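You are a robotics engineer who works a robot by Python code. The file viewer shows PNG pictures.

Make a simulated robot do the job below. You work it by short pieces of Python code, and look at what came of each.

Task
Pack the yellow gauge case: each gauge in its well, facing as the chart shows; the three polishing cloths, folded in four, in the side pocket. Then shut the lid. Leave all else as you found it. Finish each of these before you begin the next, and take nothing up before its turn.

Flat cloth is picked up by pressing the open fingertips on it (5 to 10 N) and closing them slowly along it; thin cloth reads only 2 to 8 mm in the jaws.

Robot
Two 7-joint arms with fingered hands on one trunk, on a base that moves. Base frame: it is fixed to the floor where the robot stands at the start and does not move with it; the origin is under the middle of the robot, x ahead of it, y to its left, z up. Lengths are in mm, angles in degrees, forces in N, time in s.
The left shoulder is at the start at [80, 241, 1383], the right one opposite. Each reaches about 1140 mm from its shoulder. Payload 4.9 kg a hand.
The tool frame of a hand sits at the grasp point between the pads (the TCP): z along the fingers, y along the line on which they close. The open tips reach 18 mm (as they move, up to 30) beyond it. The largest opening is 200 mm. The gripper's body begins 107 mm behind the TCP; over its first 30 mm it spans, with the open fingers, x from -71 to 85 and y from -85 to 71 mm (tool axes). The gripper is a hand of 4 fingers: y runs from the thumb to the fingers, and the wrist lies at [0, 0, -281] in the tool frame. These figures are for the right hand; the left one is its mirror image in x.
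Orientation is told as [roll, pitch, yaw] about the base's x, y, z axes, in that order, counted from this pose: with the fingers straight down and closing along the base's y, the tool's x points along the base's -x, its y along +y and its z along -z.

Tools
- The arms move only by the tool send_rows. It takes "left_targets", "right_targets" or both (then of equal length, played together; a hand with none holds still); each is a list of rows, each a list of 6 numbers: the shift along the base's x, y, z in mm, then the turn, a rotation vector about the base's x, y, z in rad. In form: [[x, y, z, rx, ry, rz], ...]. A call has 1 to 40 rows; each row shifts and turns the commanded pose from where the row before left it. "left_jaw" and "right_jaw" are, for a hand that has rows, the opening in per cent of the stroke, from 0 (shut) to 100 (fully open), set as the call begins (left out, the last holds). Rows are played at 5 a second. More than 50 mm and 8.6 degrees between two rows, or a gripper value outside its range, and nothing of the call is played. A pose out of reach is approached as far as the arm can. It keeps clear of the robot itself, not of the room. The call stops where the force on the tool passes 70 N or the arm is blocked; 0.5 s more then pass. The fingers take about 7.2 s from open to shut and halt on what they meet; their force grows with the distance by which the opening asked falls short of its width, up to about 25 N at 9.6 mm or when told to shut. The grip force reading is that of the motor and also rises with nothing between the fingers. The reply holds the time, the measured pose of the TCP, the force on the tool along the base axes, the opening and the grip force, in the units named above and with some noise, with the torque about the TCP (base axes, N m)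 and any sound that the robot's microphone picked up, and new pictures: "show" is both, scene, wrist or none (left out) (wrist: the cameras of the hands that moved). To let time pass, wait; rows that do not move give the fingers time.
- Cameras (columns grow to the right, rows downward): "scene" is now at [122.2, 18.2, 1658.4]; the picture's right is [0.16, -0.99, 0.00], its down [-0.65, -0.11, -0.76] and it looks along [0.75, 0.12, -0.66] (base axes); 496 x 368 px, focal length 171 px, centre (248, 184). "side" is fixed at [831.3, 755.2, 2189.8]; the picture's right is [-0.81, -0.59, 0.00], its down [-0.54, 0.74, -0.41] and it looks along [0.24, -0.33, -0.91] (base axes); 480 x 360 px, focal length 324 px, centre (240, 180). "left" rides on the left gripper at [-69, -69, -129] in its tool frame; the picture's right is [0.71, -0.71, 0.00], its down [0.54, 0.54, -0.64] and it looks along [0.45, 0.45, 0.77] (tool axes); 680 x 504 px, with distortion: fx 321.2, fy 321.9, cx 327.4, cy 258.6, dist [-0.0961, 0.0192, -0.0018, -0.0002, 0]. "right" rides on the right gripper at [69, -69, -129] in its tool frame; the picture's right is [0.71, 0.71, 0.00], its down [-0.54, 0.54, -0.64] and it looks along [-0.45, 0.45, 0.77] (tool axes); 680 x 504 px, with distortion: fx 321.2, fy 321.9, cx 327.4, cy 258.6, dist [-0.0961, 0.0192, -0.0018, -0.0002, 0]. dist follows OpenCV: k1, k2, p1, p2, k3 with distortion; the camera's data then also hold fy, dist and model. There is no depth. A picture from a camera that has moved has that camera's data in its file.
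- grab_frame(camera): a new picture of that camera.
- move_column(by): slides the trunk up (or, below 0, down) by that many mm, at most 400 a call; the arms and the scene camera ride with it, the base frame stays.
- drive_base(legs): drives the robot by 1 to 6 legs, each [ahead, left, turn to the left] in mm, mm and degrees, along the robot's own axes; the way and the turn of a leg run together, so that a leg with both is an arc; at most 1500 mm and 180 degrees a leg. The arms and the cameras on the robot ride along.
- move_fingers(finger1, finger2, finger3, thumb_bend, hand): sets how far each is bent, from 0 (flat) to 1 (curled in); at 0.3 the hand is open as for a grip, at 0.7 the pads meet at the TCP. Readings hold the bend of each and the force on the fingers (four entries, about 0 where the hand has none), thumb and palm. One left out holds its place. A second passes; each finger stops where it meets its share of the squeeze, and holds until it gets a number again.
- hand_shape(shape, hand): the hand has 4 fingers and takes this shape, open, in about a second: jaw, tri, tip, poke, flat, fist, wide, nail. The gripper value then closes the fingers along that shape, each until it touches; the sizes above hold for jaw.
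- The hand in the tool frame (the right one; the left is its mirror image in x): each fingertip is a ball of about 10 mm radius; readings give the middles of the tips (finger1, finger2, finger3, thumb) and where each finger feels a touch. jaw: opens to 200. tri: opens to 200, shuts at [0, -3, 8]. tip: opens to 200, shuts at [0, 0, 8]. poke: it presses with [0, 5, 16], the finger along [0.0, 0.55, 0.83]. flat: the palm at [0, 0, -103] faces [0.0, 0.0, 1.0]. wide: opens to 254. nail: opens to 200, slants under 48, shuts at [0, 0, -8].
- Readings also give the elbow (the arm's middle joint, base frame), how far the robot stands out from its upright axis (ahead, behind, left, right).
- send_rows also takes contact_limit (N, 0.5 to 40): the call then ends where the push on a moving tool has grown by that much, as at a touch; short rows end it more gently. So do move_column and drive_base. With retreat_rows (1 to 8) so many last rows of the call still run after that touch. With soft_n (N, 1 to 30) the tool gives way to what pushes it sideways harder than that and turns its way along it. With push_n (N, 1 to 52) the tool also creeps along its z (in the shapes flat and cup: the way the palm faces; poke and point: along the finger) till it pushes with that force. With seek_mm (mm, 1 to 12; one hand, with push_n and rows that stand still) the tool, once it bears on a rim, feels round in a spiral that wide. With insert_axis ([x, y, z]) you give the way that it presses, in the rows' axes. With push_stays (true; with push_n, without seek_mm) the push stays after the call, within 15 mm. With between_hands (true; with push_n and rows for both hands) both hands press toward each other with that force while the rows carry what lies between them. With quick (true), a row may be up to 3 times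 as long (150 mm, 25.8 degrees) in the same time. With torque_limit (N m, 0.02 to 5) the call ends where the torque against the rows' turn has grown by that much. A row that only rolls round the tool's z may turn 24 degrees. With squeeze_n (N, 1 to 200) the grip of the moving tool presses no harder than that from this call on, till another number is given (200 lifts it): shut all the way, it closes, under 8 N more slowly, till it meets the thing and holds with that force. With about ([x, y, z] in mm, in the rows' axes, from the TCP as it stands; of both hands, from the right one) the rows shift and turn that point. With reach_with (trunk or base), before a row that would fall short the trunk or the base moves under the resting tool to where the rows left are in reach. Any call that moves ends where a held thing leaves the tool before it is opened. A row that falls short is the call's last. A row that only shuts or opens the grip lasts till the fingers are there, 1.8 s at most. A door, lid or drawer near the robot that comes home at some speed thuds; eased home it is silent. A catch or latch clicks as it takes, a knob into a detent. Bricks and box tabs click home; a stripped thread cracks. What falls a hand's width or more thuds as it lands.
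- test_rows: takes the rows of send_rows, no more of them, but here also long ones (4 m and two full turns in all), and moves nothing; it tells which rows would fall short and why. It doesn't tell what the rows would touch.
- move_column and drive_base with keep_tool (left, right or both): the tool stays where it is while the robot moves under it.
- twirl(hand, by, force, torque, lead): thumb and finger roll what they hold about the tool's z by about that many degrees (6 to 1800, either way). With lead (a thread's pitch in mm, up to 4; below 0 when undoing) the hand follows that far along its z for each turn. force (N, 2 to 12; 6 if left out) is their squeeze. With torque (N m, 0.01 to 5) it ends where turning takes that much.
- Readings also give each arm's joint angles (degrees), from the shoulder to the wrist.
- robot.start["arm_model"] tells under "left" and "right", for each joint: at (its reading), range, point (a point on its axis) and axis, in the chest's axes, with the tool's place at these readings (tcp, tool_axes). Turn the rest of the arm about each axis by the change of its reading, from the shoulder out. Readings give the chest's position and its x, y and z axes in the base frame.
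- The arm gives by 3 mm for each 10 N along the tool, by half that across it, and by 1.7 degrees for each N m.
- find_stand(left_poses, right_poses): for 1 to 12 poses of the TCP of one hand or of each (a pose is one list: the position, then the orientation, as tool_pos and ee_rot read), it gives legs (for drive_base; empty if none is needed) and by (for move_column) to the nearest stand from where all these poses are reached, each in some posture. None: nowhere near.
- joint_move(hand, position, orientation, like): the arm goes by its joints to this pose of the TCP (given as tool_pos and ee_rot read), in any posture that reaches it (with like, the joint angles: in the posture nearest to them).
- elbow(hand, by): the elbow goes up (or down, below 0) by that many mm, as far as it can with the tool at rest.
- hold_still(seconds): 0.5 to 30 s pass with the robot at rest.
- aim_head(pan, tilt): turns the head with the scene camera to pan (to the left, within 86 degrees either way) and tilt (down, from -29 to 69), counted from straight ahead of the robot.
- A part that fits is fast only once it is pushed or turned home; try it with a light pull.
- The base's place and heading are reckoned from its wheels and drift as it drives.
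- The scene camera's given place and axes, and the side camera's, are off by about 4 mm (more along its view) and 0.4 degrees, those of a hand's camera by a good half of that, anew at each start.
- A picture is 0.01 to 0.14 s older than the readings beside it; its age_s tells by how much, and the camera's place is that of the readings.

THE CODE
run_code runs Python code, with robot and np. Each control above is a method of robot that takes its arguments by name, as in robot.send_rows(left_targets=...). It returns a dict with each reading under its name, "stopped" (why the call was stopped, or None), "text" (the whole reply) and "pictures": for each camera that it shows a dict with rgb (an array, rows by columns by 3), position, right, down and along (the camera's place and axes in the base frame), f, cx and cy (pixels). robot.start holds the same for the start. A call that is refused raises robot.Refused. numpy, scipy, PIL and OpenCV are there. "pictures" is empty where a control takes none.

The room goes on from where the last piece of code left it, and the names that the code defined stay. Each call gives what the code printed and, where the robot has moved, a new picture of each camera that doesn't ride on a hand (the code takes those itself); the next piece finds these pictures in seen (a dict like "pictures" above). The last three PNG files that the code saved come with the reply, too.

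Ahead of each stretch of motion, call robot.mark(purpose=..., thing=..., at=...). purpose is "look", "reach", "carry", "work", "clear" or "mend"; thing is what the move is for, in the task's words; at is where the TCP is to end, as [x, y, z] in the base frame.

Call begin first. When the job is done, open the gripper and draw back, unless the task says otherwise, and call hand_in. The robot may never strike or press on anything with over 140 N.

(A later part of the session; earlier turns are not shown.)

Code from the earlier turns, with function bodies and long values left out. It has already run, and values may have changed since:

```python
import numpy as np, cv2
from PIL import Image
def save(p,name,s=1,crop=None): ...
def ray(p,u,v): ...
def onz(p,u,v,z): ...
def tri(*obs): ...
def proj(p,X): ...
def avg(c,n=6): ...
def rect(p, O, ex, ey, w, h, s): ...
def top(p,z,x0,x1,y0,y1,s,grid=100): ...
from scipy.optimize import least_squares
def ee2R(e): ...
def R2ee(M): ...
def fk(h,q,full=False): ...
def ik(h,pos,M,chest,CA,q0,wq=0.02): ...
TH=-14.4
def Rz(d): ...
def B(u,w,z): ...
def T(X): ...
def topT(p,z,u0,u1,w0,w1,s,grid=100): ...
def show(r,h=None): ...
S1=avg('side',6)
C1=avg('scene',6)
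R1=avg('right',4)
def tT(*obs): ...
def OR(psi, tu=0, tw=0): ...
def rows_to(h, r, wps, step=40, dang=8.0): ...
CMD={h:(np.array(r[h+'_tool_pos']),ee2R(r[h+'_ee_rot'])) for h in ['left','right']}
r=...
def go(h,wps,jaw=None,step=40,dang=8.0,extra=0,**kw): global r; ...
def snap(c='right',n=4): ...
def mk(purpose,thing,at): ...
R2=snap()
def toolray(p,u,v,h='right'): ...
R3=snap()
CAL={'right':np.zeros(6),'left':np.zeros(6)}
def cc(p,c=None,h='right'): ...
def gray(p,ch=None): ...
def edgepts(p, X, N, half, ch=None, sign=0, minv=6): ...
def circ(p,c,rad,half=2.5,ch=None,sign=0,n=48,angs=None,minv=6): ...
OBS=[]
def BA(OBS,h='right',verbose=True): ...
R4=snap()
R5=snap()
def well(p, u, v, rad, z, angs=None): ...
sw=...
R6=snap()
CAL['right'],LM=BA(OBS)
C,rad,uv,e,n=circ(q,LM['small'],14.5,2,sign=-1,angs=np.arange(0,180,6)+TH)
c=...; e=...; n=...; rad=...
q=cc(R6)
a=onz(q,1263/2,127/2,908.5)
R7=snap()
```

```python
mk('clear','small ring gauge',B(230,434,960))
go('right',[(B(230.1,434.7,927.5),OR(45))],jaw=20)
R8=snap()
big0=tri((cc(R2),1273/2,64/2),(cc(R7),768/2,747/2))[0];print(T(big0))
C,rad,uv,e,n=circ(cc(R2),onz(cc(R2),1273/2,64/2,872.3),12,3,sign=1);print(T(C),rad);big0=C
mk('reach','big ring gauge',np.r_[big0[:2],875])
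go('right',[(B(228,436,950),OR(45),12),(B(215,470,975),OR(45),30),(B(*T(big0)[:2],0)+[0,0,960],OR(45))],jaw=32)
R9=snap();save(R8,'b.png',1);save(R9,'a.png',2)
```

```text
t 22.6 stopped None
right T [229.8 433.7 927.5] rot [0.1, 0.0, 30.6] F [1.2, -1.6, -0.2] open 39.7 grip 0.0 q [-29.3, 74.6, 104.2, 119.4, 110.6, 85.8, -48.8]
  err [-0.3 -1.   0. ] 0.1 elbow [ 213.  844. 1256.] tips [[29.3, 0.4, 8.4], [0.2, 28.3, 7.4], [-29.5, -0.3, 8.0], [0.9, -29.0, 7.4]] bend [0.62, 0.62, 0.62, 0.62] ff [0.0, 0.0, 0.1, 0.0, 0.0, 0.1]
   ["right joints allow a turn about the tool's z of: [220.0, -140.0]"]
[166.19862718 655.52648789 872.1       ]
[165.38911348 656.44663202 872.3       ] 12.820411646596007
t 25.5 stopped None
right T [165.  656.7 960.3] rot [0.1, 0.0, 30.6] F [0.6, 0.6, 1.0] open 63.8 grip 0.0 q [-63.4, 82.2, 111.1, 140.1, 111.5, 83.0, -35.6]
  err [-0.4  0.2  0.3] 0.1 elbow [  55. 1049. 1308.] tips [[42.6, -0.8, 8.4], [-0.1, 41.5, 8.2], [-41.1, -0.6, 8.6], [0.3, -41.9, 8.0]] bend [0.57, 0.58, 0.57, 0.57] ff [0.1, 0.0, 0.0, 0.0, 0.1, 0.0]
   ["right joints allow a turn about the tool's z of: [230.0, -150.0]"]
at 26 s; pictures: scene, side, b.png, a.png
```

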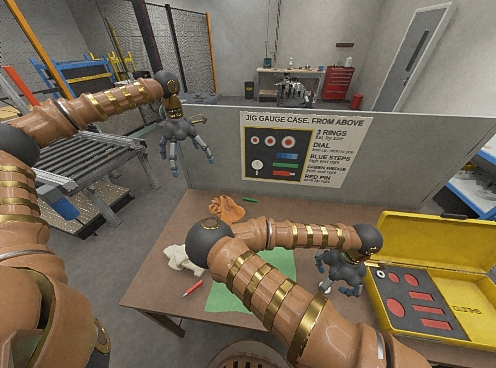

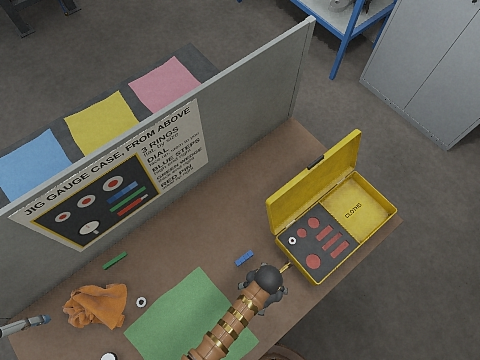

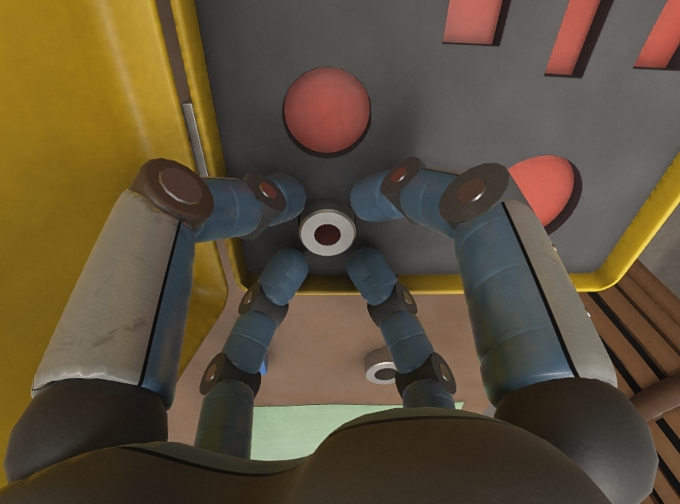

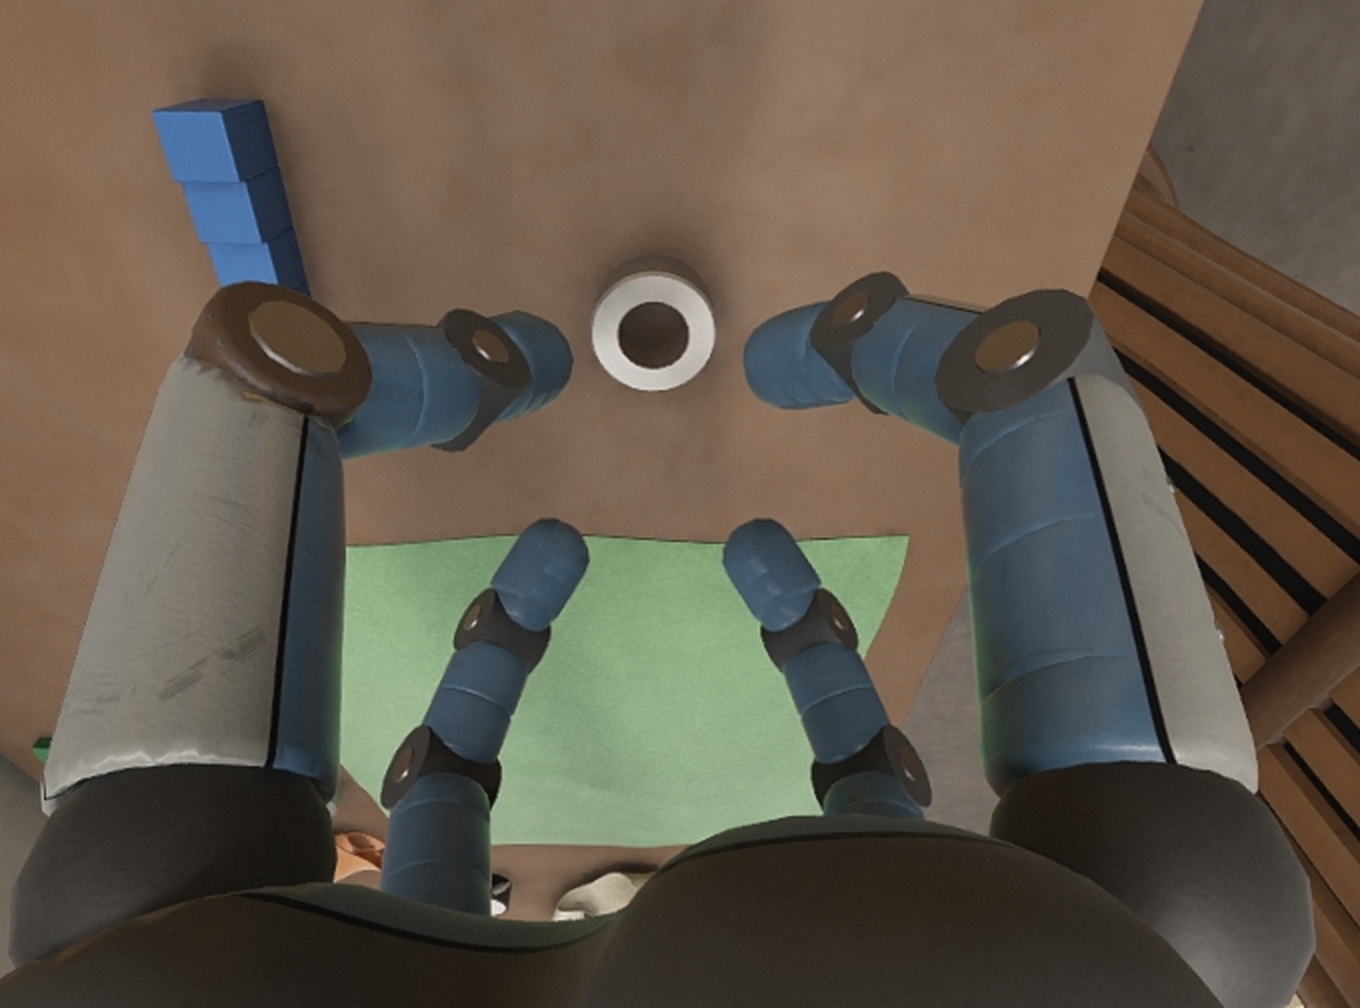

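```python
q=cc(R8)
for z in [922,920,918,916]:
    C,rad,uv,e,n=circ(q,onz(q,327.5,233.5,z),7,3,sign=1);print(z,T(C).round(1),round(rad,2))
q=cc(R9);C,rad,uv,e,n=circ(q,onz(q,653/2,335/2,872.3),12.8,3,sign=1);print('big',T(C).round(1),rad);big=C
OBS.append(('big',R9,uv,0.25));OBS.append(('big',R2,proj(cc(R2),big0),0.35));OBS.append(('gNR',R9,np.array([909/2,535/2]),0.6))
C,rad,uv,e,n=circ(q,big,22.5,2,sign=-1,angs=np.arange(0,180,6)+TH);print('OD',2*rad)
go('right',[(np.r_[big[:2],900],OR(45),25),(np.r_[big[:2],875],OR(45),10)])
R10=snap()
go('right',[(np.r_[big[:2],875],OR(45))],jaw=0,squeeze_n=14,extra=1)
mk('carry','big ring gauge',B(229.4,313,927.5))
b=T(big)
go('right',[(B(b[0],b[1]-3,905),OR(45),15),(B(175,610,975),OR(45),35),(B(200,450,990),OR(45)),(B(229.4,313,975),OR(45),30)],extra=1)
R11=snap();save(R11,'a.png',2)
```

```text
922 [229.2 432.9 922. ] 6.77
920 [229.2 434.3 920. ] 6.87
918 [229.2 435.7 918. ] 6.97
916 [229.2 437.2 916. ] 7.07
big [164.7 656.3 872.3] 12.828145100862535
OD 43.941785225828575
t 27.1 stopped None
right T [164.3 656.  875.8] rot [0.1, 0.0, 30.6] F [0.0, -1.6, 1.2] open 63.8 grip 0.1 q [-63.2, 76.5, 120.7, 134.3, 121.8, 79.1, -34.0]
  err [-0.4 -0.3  0.8] 0.1 elbow [  49. 1040. 1258.] tips [[42.6, -0.8, 8.4], [-0.1, 41.5, 8.2], [-41.1, -0.6, 8.6], [0.3, -41.9, 8.0]] bend [0.57, 0.58, 0.57, 0.57] ff [0.0, 0.0, 0.0, 0.0, 0.0, 0.0]
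   ["right joints allow a turn about the tool's z of: [230.0, -170.0]"]
t 28.9 stopped None
right T [164.3 656.1 875.5] rot [0.1, 0.0, 30.6] F [-0.1, -1.7, 1.2] open 40.6 grip 14.5 q [-63.2, 76.5, 120.7, 134.3, 121.8, 79.1, -34.0]
  err [-0.4 -0.2  0.5] 0.1 elbow [  49. 1040. 1258.] tips [[29.6, 0.6, 7.0], [0.4, 31.7, 8.0], [-30.0, 1.2, 8.5], [0.2, -28.5, 8.2]] bend [0.63, 0.62, 0.62, 0.62] ff [12.2, 12.0, 12.1, 0.0, 13.1, 0.0]
   ["right joints allow a turn about the tool's z of: [230.0, -170.0]"]
t 32.9 stopped None
right T [229.4 312.9 975.6] rot [0.1, 0.0, 30.6] F [1.5, 0.0, -3.7] open 40.6 grip 15.0 q [-12.9, 76.2, 95.8, 110.2, 105.2, 89.6, -54.0]
  err [-0.  -0.1  0.6] 0.1 elbow [ 248.  726. 1273.] tips [[29.6, 0.6, 7.0], [-1.3, 29.8, 6.8], [-29.7, 0.1, 8.2], [-0.4, -29.8, 8.5]] bend [0.63, 0.62, 0.62, 0.62] ff [11.2, 11.7, 13.2, 0.1, 13.3, 0.0]
   ["right joints allow a turn about the tool's z of: [220.0, -130.0]"]
at 33 s; pictures: scene, side, a.png
```

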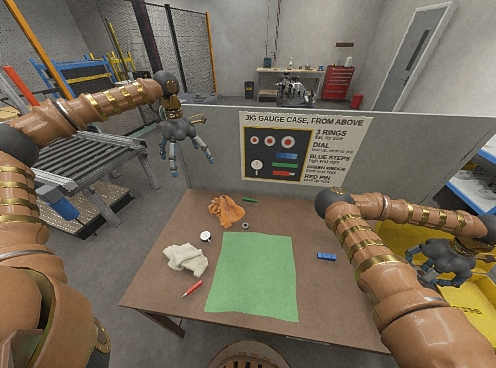

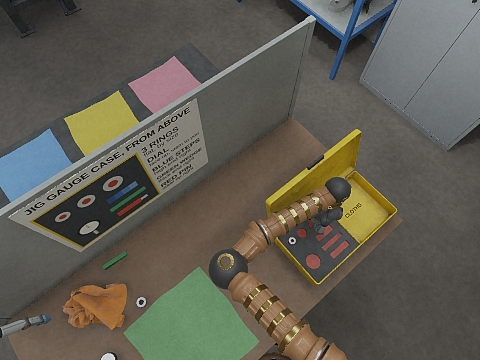

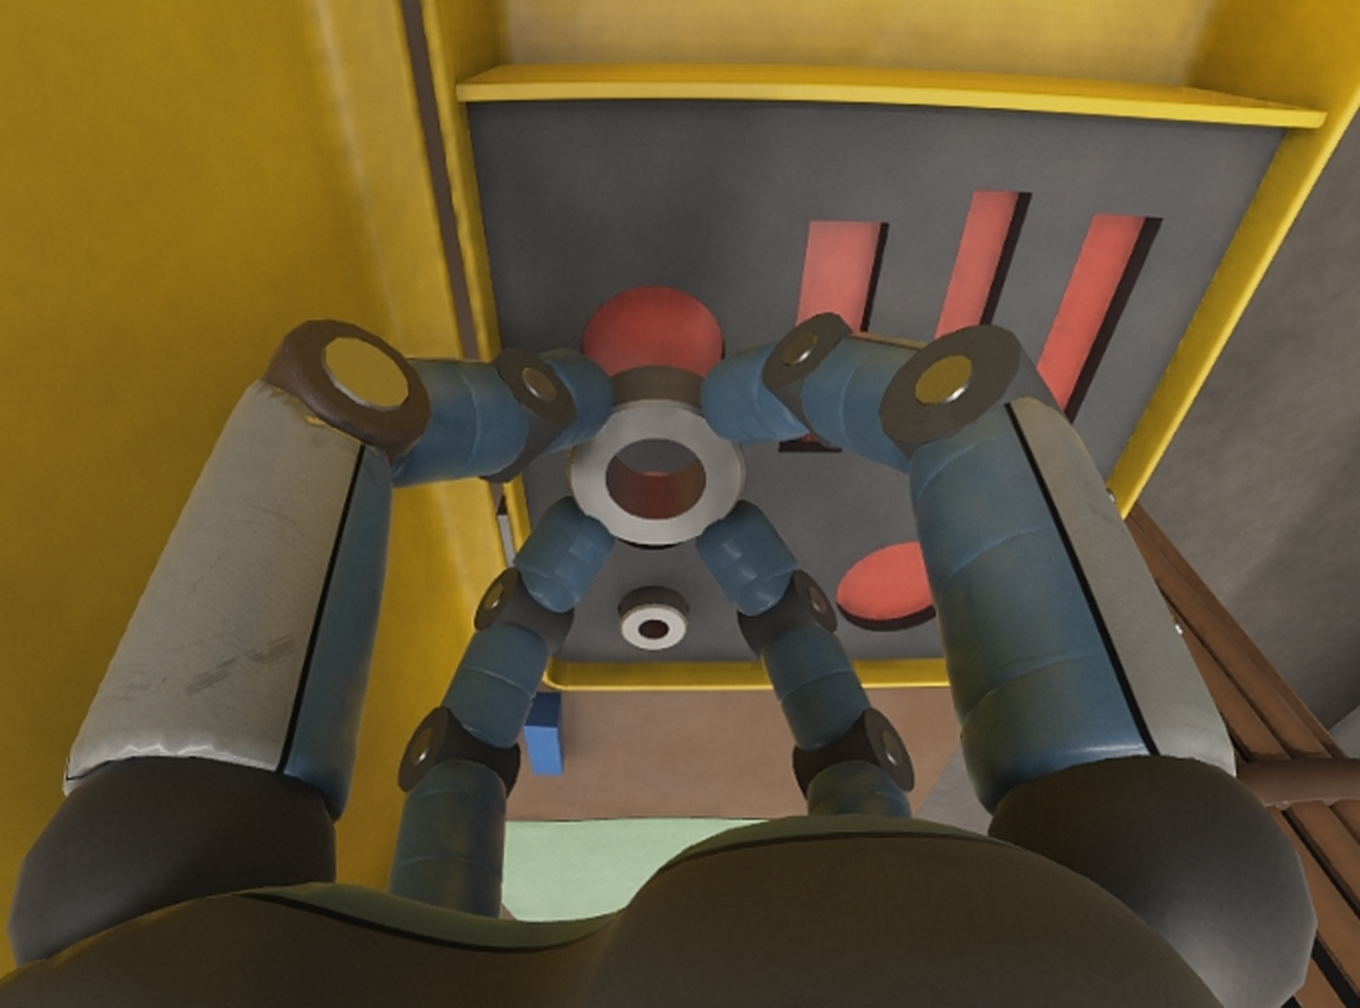

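```python
c,rad,uv,e,n=well(R11,653,350,23.7,908.5,np.arange(190,350,4));print('bw',T(c).round(1),rad,e,n);bw=c
def inhand(p,u,v,rad,dz):
    q=cc(p);tp=np.array(p['r']['right_tool_pos']);z=tp[2]+dz
    C,rad,uv,e,n=circ(q,onz(q,u/2,v/2,z),rad,3,sign=1)
    print('in hand',uv.round(2),round(rad,2),(T(C)-T(tp)).round(2));return C-tp
inhand(R10,655,478,12.8,872.3-875.8)
off=inhand(R11,655,478,12.8,872.3-875.5)
q=cc(R11);C,rad,uv,e,n=circ(q,onz(q,653/2,628/2,920),7,3,sign=1);OBS.append(('smallin',R11,uv,0.3))
q=cc(R8);C,rad,uv,e,n=circ(q,onz(q,327.5,233.5,920),7,3,sign=1);OBS.append(('smallin',R8,uv,0.25))
c,rad,uv,e,n=well(R7,654,221,19.5,908.5);OBS.append(('mw',R7,uv,0.3))
for nm,ps in [('swNL',[(R6,946,84),(R7,998,91),(R11,840,452)]),('swFL',[(R6,849,79),(R7,885,85),(R11,778,452)]),('wwNL',[(R7,1164,155)]),('wwFL',[(R7,1088,150)]),('pwFL',[(R7,1266,134)])]:
    for p,u,v in ps:OBS.append((nm,p,np.array([u/2,v/2]),0.6))
CAL['right'],LM=BA(OBS)
Image.fromarray(np.hstack([topT(cc(R11),908.5,40,290,200,480,3,50),topT(cc(R6),908.5,40,290,280,480,3,50)])).save('a.png')
```

```text
bw [229.3 310.4 908.5] 23.642425610642153 0.026069846106729244 37
in hand [325.93 239.72] 12.87 [ 0.27  0.66 -3.5 ]
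in hand [327.9  240.52] 12.92 [-0.75  1.11 -3.2 ]
cal [-0.57  0.05  0.05  0.14  0.07  0.07] sd [1.37 1.61 1.73 0.13 0.13 0.12] cost 2.8
small [382.3 737.2 872. ] [1.2 1.2 2.4]
mid [ 426.1 1029.7  872.5] [1.6 2.1 2.5]
gFR [397.9 780.2 852.2] [1.3 1.6 2.6]
gFL [ 380.1 1147.6  850.9] [2.3 4.8 4.2]
st1 [297.9 659.6 871.4] [1.7 1.3 3. ]
st2 [318.7 658.5 871.1] [1.7 1.3 3.4]
mw [229.4 377.5 909. ] [1.3 1.2 2.9]
dw [118.7 422.5 908.5] [1.5 1.5 2.7]
wwNL [119.2 358.2 909.1] [1.7 1.3 2.8]
wwFL [136.1 358.4 907.8] [1.6 1.3 2.8]
pwNL [ 74.7 353.3 908.7] [2.2 1.4 3.2]
pwFL [ 95.8 353.5 907. ] [1.9 1.3 2.8]
gNR [ 37.1 769.1 852.6] [1.7 1.6 2.4]
big [164.8 656.4 872.1] [1.3 1.2 2.2]
smallin [229.1 433.9 920.5] [1.4 2.4 3.2]
swNL [159.9 348.4 908.4] [1.4 1.2 2.4]
swFL [183.4 348.3 908.6] [1.3 1.2 2.4]
at 33 s; pictures: a.png
```

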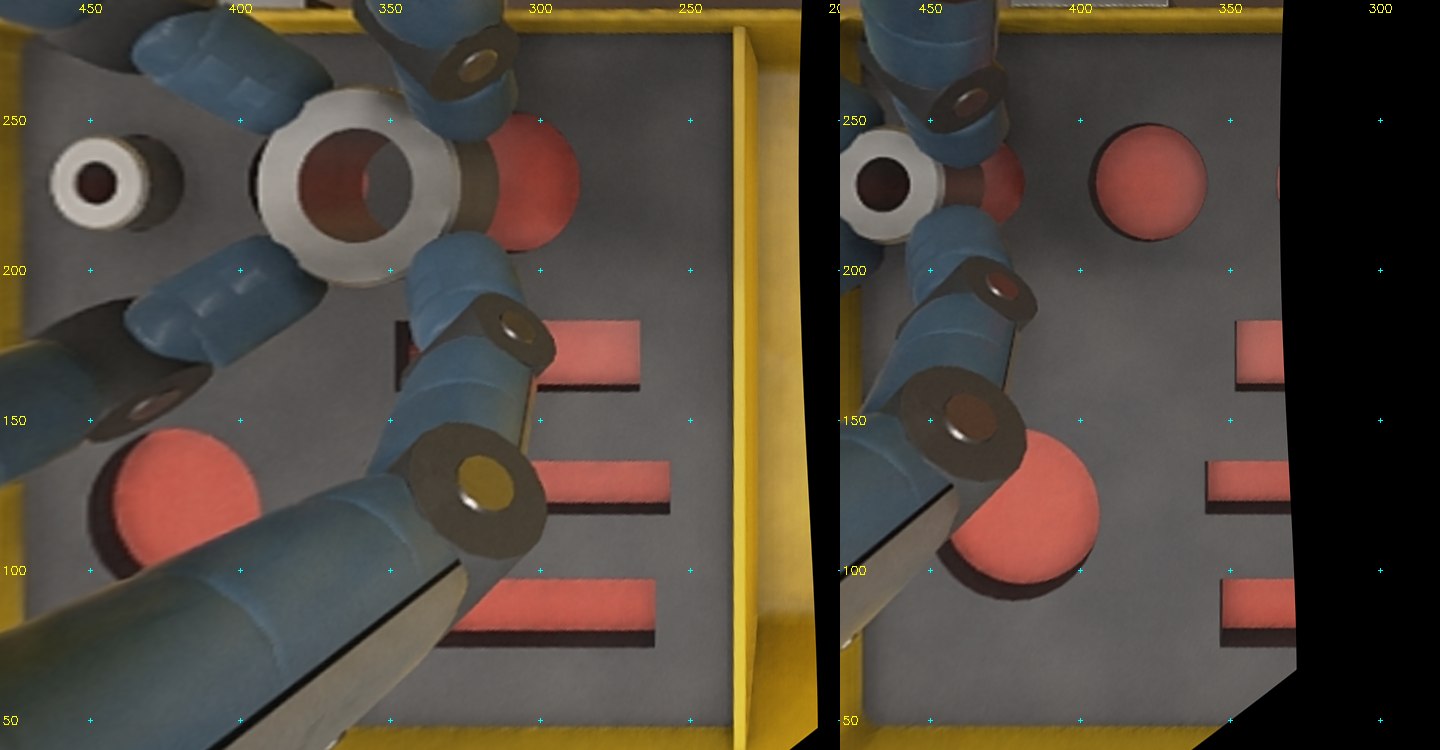

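```python
go('right',[(B(230.3,309.5,942),OR(45),12),(B(230.3,309.5,927.5),OR(45),4)],contact_limit=6)
R12=snap();save(R12,'a.png',1.5)
```

```text
t 35.5 stopped None
right T [230.2 309.2 927.9] rot [0.1, 0.0, 30.6] F [0.8, -1.1, -1.3] open 40.8 grip 14.0 q [-12.4, 73.5, 99.4, 107.4, 108.8, 86.4, -53.0]
  err [-0.1 -0.3  0.4] 0.1 elbow [ 242.  721. 1251.] tips [[29.6, 0.6, 7.0], [-0.2, 30.3, 6.7], [-29.7, 0.1, 8.2], [-0.4, -29.8, 8.5]] bend [0.63, 0.62, 0.62, 0.62] ff [11.8, 12.5, 12.6, 0.1, 14.1, 0.0]
   ["right joints allow a turn about the tool's z of: [230.0, -130.0]"]
at 36 s; pictures: scene, side, a.png
```

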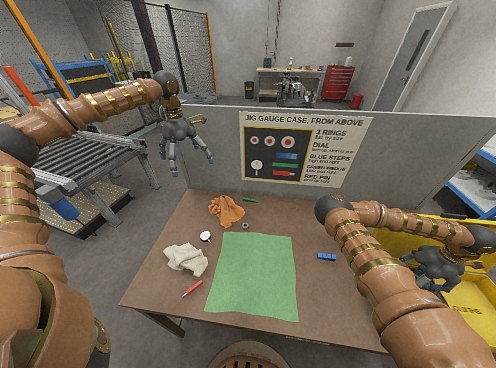

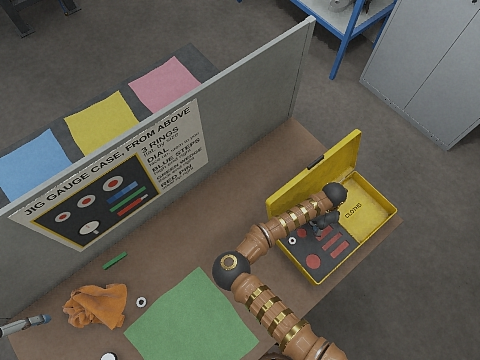

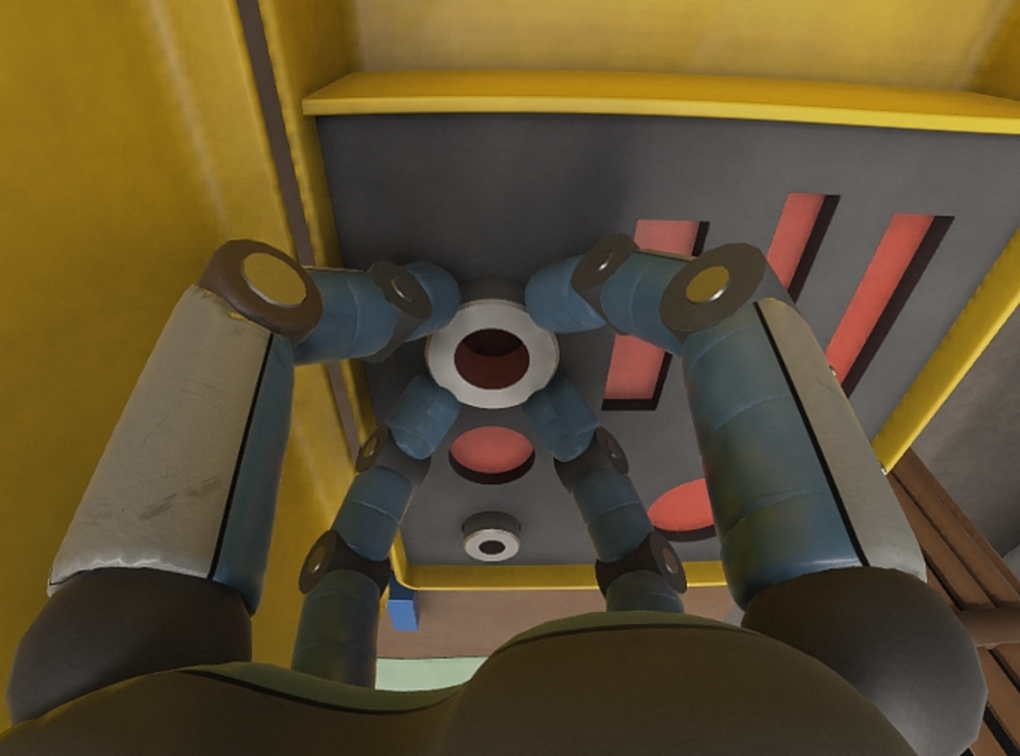

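```python
mk('clear','big ring gauge',B(228,315,960))
go('right',[(B(230.3,309.5,927.5),OR(45))],jaw=27)
R13=snap()
q=cc(R13);C,rad,uv,e,n=circ(q,onz(q,327.5,233.5,920.3),12.8,3,sign=1);print('big in',T(C).round(1),rad)
mk('reach','middle ring gauge',B(426,1029.7,875))
go('right',[(B(228,312,950),OR(45),12),(B(215,350,980),OR(45),30),(B(215,600,990),OR(45),45),(B(380,930,990),OR(45),45),(B(426,1029.7,960),OR(45),35)],jaw=27)
R14=snap();save(R14,'a.png',2)
```

```text
t 36.7 stopped None
right T [230.3 309.4 928.4] rot [0.1, 0.0, 30.6] F [0.2, -0.1, 0.4] open 53.1 grip 0.0 q [-12.4, 73.5, 99.4, 107.4, 108.7, 86.5, -53.0]
  err [-0.  -0.1  0.9] 0.1 elbow [ 242.  721. 1251.] tips [[35.5, 0.2, 7.4], [0.9, 35.1, 7.9], [-37.3, 0.5, 7.9], [0.3, -36.6, 8.1]] bend [0.6, 0.59, 0.59, 0.59] ff [0.0, 0.1, 0.0, 0.0, 0.0, 0.0]
   ["right joints allow a turn about the tool's z of: [230.0, -130.0]"]
big in [229.6 309.9 920.3] 12.852639282311934
t 41.9 stopped None
right T [ 425.5 1030.3  960.3] rot [0.1, 0.0, 30.6] F [0.3, -1.5, 1.3] open 52.6 grip 0.0 q [-69.5, 84.0, 100.4, 80.2, 94.6, 78.6, 32.3]
  err [-0.5  0.6  0.3] 0.1 elbow [  16. 1074. 1328.] tips [[35.9, -0.7, 9.2], [0.0, 36.9, 7.8], [-37.3, 0.5, 7.9], [0.3, -36.6, 8.1]] bend [0.59, 0.59, 0.59, 0.59] ff [0.1, 0.0, 0.0, 0.0, 0.0, 0.0]
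   ["right joints allow a turn about the tool's z of: [130.0, -220.0]"]
at 42 s; pictures: scene, side, a.png
```

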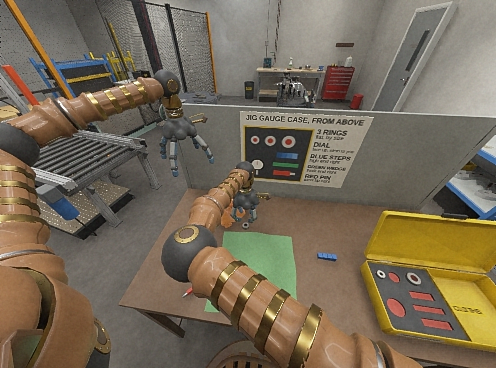

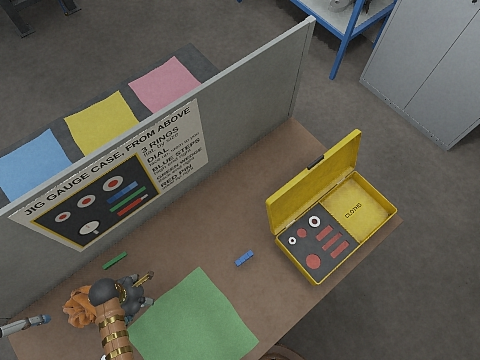

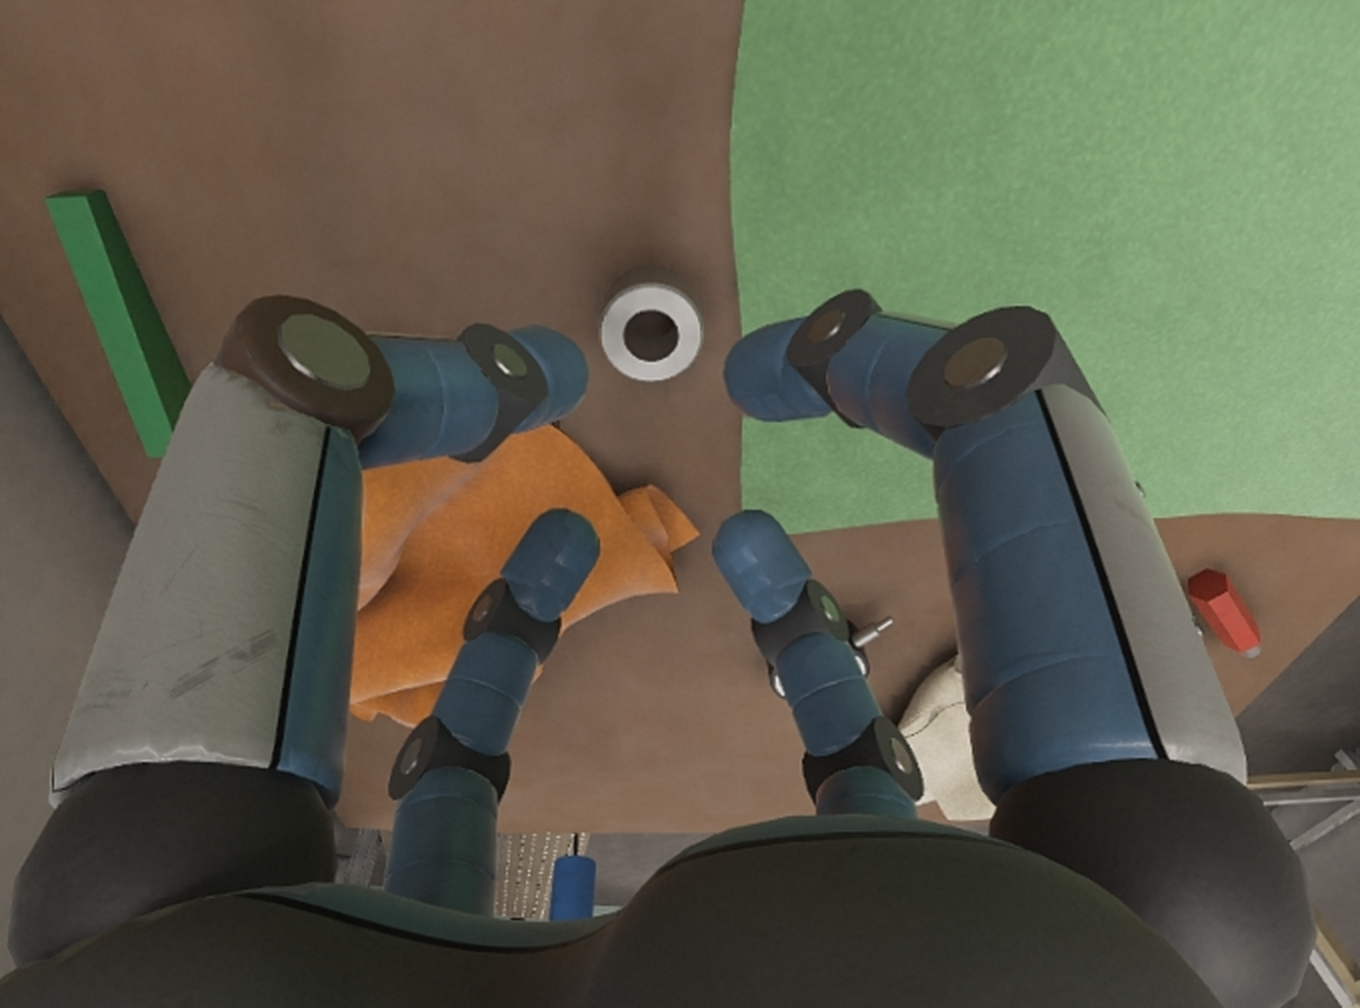

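```python
q=cc(R14);C,rad,uv,e,n=circ(q,onz(q,651/2,335/2,872.3),9.6,3,sign=1);print('mid',T(C).round(1),rad);mid=C
OBS.append(('mid',R14,uv,0.25))
go('right',[(np.r_[mid[:2],900],OR(45),25),(np.r_[mid[:2],875],OR(45),10)])
R15=snap()
go('right',[(np.r_[mid[:2],875],OR(45))],jaw=0,squeeze_n=13,extra=1)
mk('carry','middle ring gauge',B(229.4,377.5,927.5))
b=T(mid)
go('right',[(B(b[0]-2,b[1]-3,905),OR(45),15),(B(390,960,965),OR(45),35),(B(225,630,990),OR(45),45),(B(222,450,985),OR(45)),(B(230,376.6,955),OR(45),25)],extra=1)
R16=snap();save(R16,'a.png',1.5);save(R15,'b.png',2)
off=inhand(R16,655,478,9.6,872.3-875.4)
```

```text
mid [ 426.2 1030.   872.3] 9.850856939887173
t 43.6 stopped None
right T [ 426.3 1030.9  875.2] rot [0.1, 0.0, 30.6] F [1.4, -0.2, 1.1] open 52.6 grip 0.0 q [-67.6, 78.5, 104.3, 74.8, 98.1, 73.2, 34.1]
  err [0.1 0.9 0.2] 0.1 elbow [  26. 1061. 1283.] tips [[35.9, -0.7, 9.2], [0.0, 36.9, 7.8], [-37.3, 0.5, 7.9], [0.3, -36.6, 8.1]] bend [0.59, 0.59, 0.59, 0.59] ff [0.0, 0.1, 0.0, 0.0, 0.1, 0.0]
   ["right joints allow a turn about the tool's z of: [130.0, -210.0]"]
t 45.1 stopped None
right T [ 426.3 1031.1  874.9] rot [0.1, 0.0, 30.6] F [0.8, -0.6, 0.3] open 32.0 grip 13.4 q [-67.6, 78.4, 104.3, 74.8, 98.1, 73.2, 34.1]
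  err [ 0.1  1.1 -0.1] 0.1 elbow [  26. 1060. 1283.] tips [[24.5, -0.3, 8.2], [-0.1, 25.2, 8.5], [-25.9, 0.5, 8.3], [0.5, -25.6, 8.5]] bend [0.64, 0.64, 0.63, 0.63] ff [12.8, 12.3, 12.4, 0.0, 12.5, 0.1]
   ["right joints allow a turn about the tool's z of: [130.0, -210.0]"]
t 50.7 stopped None
right T [230.2 377.1 956. ] rot [0.1, 0.0, 30.6] F [-0.4, -0.1, -2.3] open 32.0 grip 13.2 q [-21.6, 75.4, 99.4, 115.9, 107.4, 88.3, -51.8]
  err [0.2 0.5 1. ] 0.1 elbow [ 234.  789. 1264.] tips [[25.6, 0.9, 9.2], [-0.1, 25.2, 8.5], [-25.9, 0.5, 8.3], [0.5, -25.6, 8.5]] bend [0.64, 0.64, 0.63, 0.63] ff [12.4, 11.2, 12.1, 0.0, 12.8, 0.1]
   ["right joints allow a turn about the tool's z of: [220.0, -130.0]"]
in hand [326.31 238.85] 9.99 [ 0.12 -0.11 -3.1 ]
at 51 s; pictures: scene, side, a.png, b.png
```

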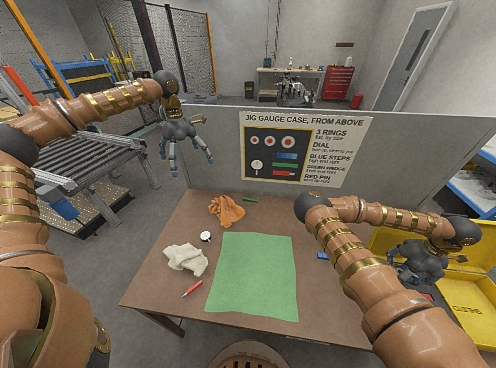

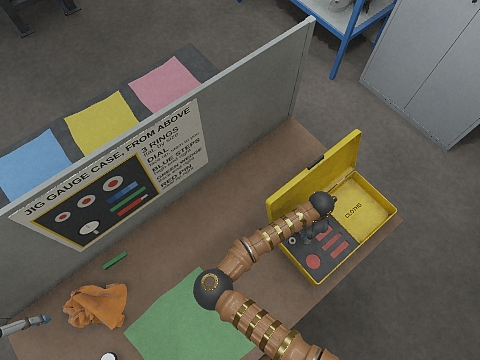

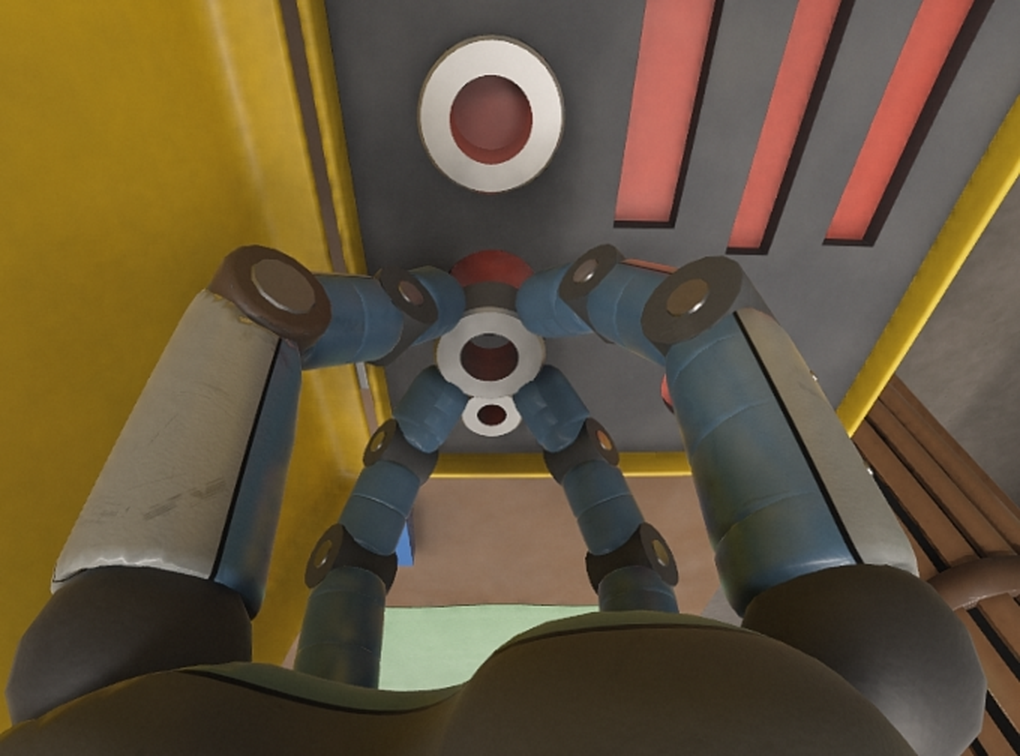

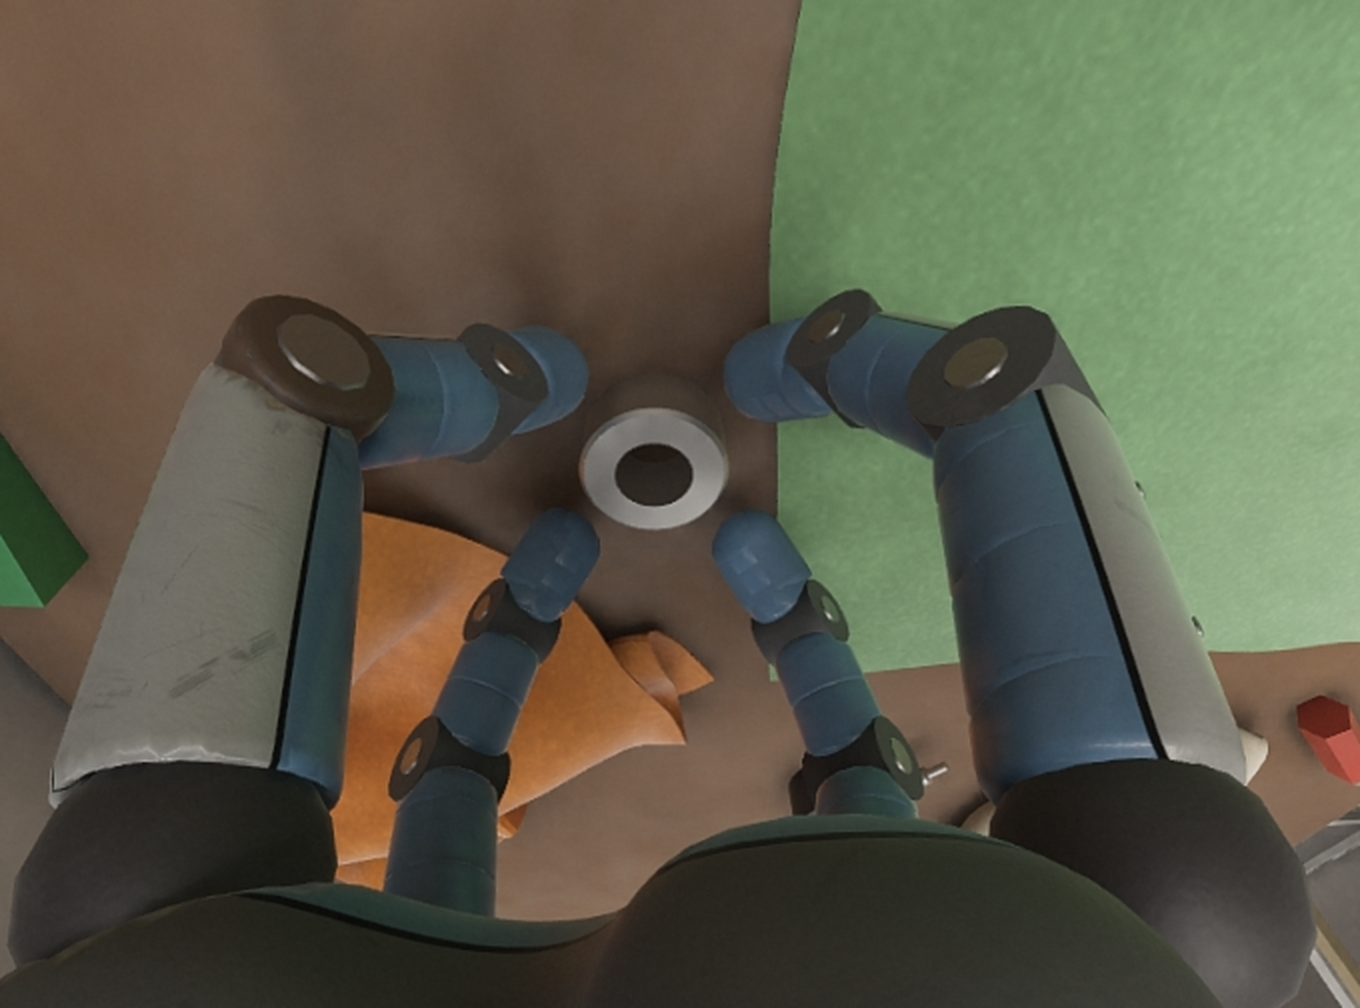

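```python
go('right',[(B(229.3,377.4,940),OR(45),10),(B(229.3,377.4,927),OR(45),4)],contact_limit=6)
assert not r['stopped']
mk('clear','middle ring gauge',B(228,380,960))
go('right',[(B(229.3,377.4,927),OR(45))],jaw=23)
R17=snap()
q=cc(R17);C,rad,uv,e,n=circ(q,onz(q,327.5,233.5,920.3),9.9,3,sign=1);print('mid in',T(C).round(1),rad)
save(R1,'a.png',12,(305,235,380,300));save(R14,'b.png',5,(0,80,130,250))
```

```text
t 52.5 stopped None
right T [229.7 378.4 928.3] rot [0.1, 0.0, 30.6] F [0.8, -1.4, 0.2] open 32.0 grip 13.1 q [-21.9, 73.3, 101.5, 114.7, 110.2, 87.1, -51.0]
  err [0.4 1.  1.3] 0.1 elbow [ 229.  791. 1247.] tips [[25.6, 0.9, 9.2], [-0.1, 25.2, 8.5], [-25.9, 0.5, 8.3], [0.5, -25.6, 8.5]] bend [0.64, 0.64, 0.63, 0.63] ff [12.3, 11.2, 12.1, 0.1, 12.6, 0.0]
   ["right joints allow a turn about the tool's z of: [230.0, -140.0]"]
t 54.1 stopped None
right T [229.2 377.9 928.1] rot [0.1, 0.0, 30.6] F [1.5, -0.3, 1.3] open 46.2 grip 0.1 q [-21.8, 73.2, 101.5, 114.7, 110.2, 87.1, -51.1]
  err [-0.1  0.5  1.1] 0.1 elbow [ 229.  790. 1247.] tips [[33.7, -0.3, 7.1], [-0.5, 32.8, 8.0], [-33.3, -0.1, 8.2], [0.1, -32.2, 7.0]] bend [0.61, 0.61, 0.61, 0.61] ff [0.0, 0.1, 0.0, 0.0, 0.0, 0.0]
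   ["right joints allow a turn about the tool's z of: [230.0, -140.0]"]
mid in [229.2 377.3 920.3] 9.85347568644413
at 54 s; pictures: scene, side, a.png, b.png
```

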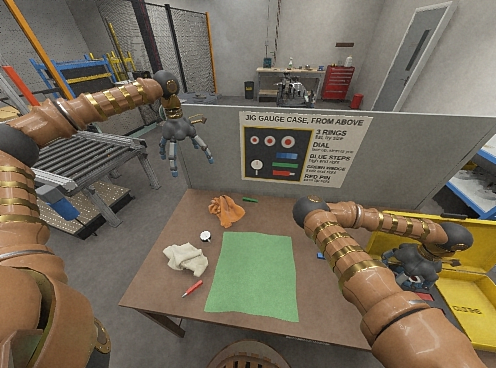

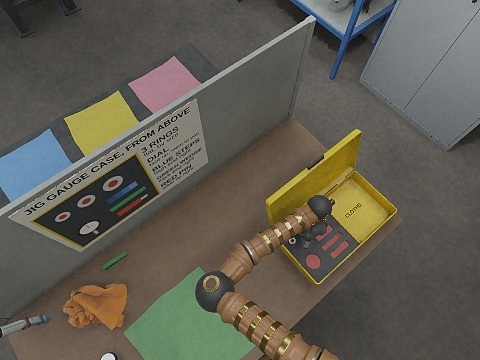

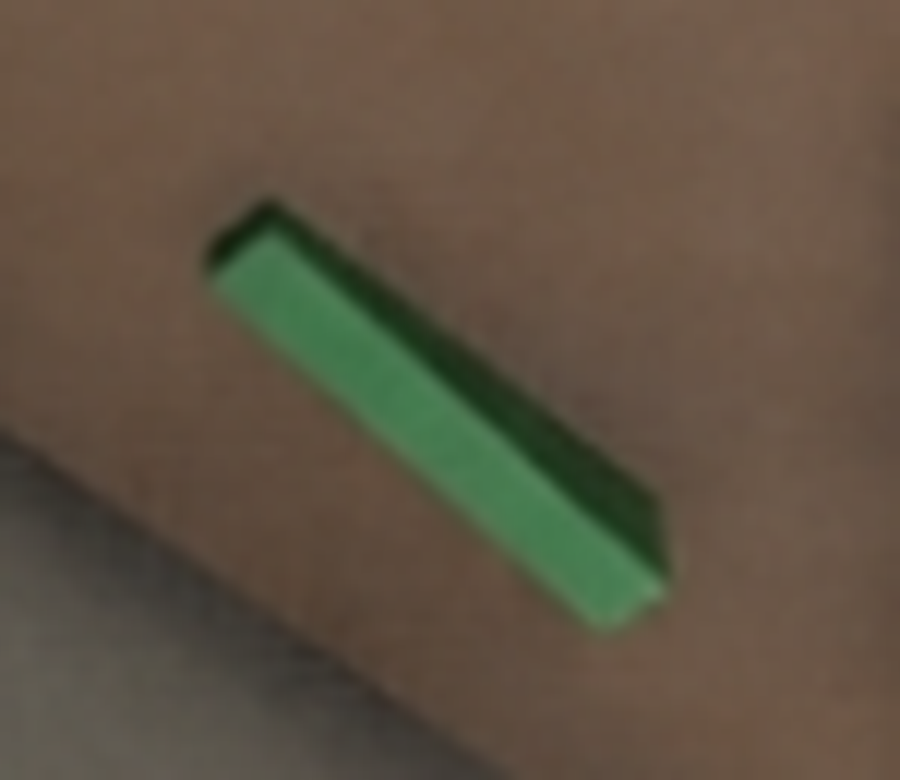

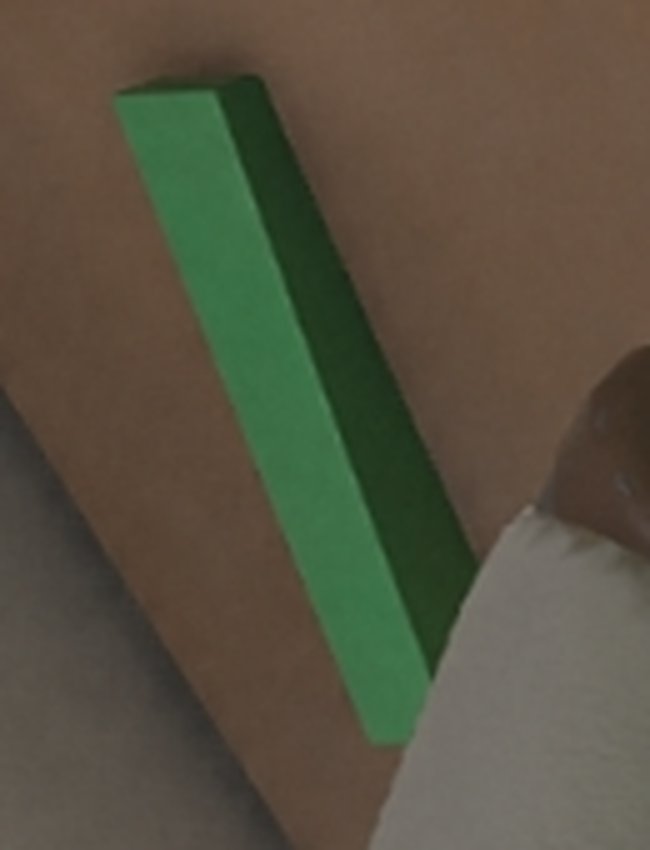

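```python
q1,q14,q15=cc(R1),cc(R14),cc(R15)
ZT=850.3
f1=lambda x,y:(305+x/12,235+y/12);f14=lambda x,y:(x/5,80+y/5)
print('thin top near',tT((q1,*f1(272,226)),(q14,*f14(217,91))))
print('thin top far',tT((q1,*f1(210,279)),(q14,*f14(113,94))))
print('thin bot near',tT((q1,*f1(272,195)),(q14,*f14(261,73))),T(onz(q14,*f14(261,73),ZT)))
print('thick top far',tT((q1,*f1(605,637)),(q14,*f14(369,744))))
print('thick top near',tT((q1,*f1(671,590)),(q15,44/2,607/2)))
print('thick bot near',tT((q1,*f1(661,497)),(q15,90/2,556/2)),T(onz(q15,90/2,556/2,ZT)))
print('partition foot',T(onz(q14,*f14(0,385),ZT)),T(onz(q14,*f14(293,850),ZT)))
print('partition top',tT((S1,940/3,52/3),(C,941/3,288/3)))
print('chart corners',tT((q1,347/2,491/2),(C1,904/3,546/3)))
for tu,tw in [(8,0),(10,5),(10,10),(12,8),(12,12)]:
    t=robot.test_rows(right_targets=rows_to('right',None,[(B(215,600,990),OR(45)),(B(560,1000,960),OR(45,tu,tw)),(B(633,1045,872),OR(45,tu,tw))],step=50));print(tu,tw,t['text'].split('\n')[0:3])
```

```text
thin top near (array([620.8, 978.2, 862.6]), [0.2, 0.2])
thin top far (array([635.1, 977.6, 864.4]), [0.1, 0.1])
thin bot near (array([620.7, 978.2, 853.9]), [0.1, 0.1]) [623.54540874 978.81657796 850.3       ]
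thick top far (array([ 637.5, 1076.8,  878.4]), [0.1, 0.1])
thick top near (array([ 622.6, 1077.9,  876.8]), [0.1, 0.1])
thick bot near (array([ 622.3, 1077.5,  853.2]), [0.2, 0.2]) [ 626.04042785 1080.10656483  850.3       ]
partition foot [ 696.04482886 1023.50601898  850.3       ] [ 696.51048496 1121.51551549  850.3       ]
Traceback (most recent call last):
  File "code28", line 12, in <module>
    print('partition top',tT((S1,940/3,52/3),(C,941/3,288/3)))
                          ~~^^^^^^^^^^^^^^^^^^^^^^^^^^^^^^^^^
  File "code8", line 3, in tT
    x,e=tri(*obs);return T(x).round(1),e
        ~~~^^^^^^
  File "code3", line 15, in tri
    o,d=ray(p,u,v);M=np.eye(3)-np.outer(d,d);A+=M;b+=M@o;rs.append((o,M))
        ~~~^^^^^^^
  File "code3", line 3, in ray
    fx=p['f']; fy=p.get('fy',fx)
       ~^^^^^
IndexError: only integers, slices (`:`), ellipsis (`...`), numpy.newaxis (`None`) and integer or boolean arrays are valid indices
at 54 s; pictures: none, as the robot has not moved
```

```python
print(r['chest position'])
for tu,tw in [(5,0),(7,4),(8,8),(10,5),(10,10),(12,8)]:
    t=robot.test_rows(right_targets=rows_to('right',None,[(B(215,600,990),OR(45)),(B(560,1000,960),OR(45,tu,tw)),(B(629,1045,874),OR(45,tu,tw))],step=50));print(tu,tw,t['text'].split('\n')[0:-1])
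```

```text
[489.0, 958.9, 1383.5]
5 0 ['right hand would fall short: row 19 (row 19: the arm is stretched; short by 40.0 mm and 0.0 degrees; no clear posture reaches the last pose from here; it does with the base 100.0 mm ahead and 0.0 to the left and the trunk moved by -150.0; it does with the tool turned by [15.0, -26.0, 2.0] degrees about the base axes; with reach_with the robot looks for a place from which the rows are in reach)']
7 4 ['right hand would fall short: row 19 (row 19: the arm is stretched; short by 21.0 mm and 0.0 degrees; the last pose is in reach with the trunk moved by -100.0 mm; with reach_with the robot looks for a place from which the rows are in reach)']
8 8 ['right hand would fall short: row 19 (row 19: the arm is stretched; short by 8.0 mm and 0.0 degrees; the last pose is in reach with the trunk moved by -50.0 mm; with reach_with the robot looks for a place from which the rows are in reach)']
10 5 ['right hand would fall short: row 19 (row 19: the arm is stretched; short by 5.0 mm and 0.0 degrees; the last pose is in reach with the trunk moved by -50.0 mm; with reach_with the robot looks for a place from which the rows are in reach)']
10 10 ['every row is in reach']
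12 8 ['every row is in reach']
at 54 s; pictures: scene, side
```

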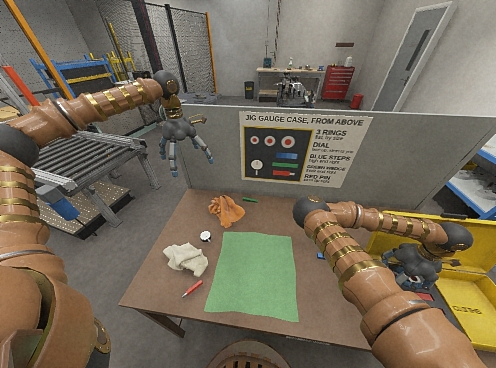

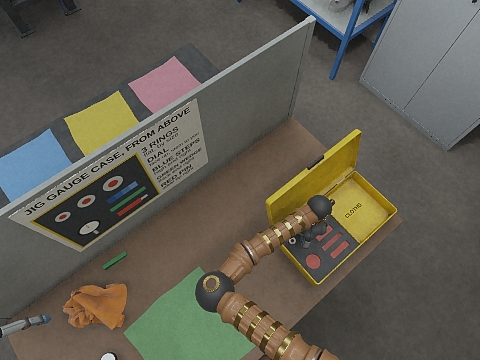

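```python
def col(by,**kw):
    global r
    r=robot.move_column(by=by,**kw);show(r);print(r['chest position'])
    for h in ['left','right']:
        if kw.get('keep_tool') in (h,'both'):continue
        CMD[h]=(np.array(r[h+'_tool_pos']),ee2R(r[h+'_ee_rot']))
MW=OR(45-1.2,7,4)
mk('reach','green wedge gauge',B(630.5,1048,874))
go('right',[(B(228,380,950),OR(45),12),(B(215,420,985),OR(45),30),(B(225,620,1020),OR(45),45),(B(520,960,1065),MW,48),(B(600,1045,1070),MW,35)],jaw=21)
col(-130)
R18=snap();save(R18,'a.png',2)
```

```text
t 59.7 stopped None
right T [ 601.3 1043.7 1069.1] rot [-1.9, -8.0, 29.7] F [-0.6, -0.9, -1.7] open 41.8 grip 0.0 q [-48.9, 88.5, 92.0, 48.1, 94.3, 80.2, 45.3]
  err [ 1.3 -1.3 -0.9] 0.26 elbow [ 147.  980. 1370.] tips [[29.8, 0.5, 8.2], [-0.4, 29.5, 7.7], [-31.5, -0.4, 8.7], [0.3, -30.4, 7.5]] bend [0.62, 0.62, 0.62, 0.61] ff [0.1, 0.0, 0.1, 0.0, 0.1, 0.0]
   ["right joints allow a turn about the tool's z of: [120.0, -220.0]"]
t 61.8 stopped None
left T [ 463.4 1290.8 1130.6] rot [-0.1, 0.1, -15.4] F [1.0, -0.4, -0.4] open 199.8 grip 0.0 q [56.9, 103.0, -82.8, 90.3, 102.9, -96.8, 125.1]
right T [ 600.3 1044.4  940.1] rot [-1.8, -8.0, 29.7] F [0.4, -1.2, 0.4] open 41.8 grip 0.1 q [-48.8, 88.5, 91.6, 47.9, 94.5, 80.5, 45.4]
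[489.2, 961.0, 1251.1]
at 62 s; pictures: scene, side, a.png
```

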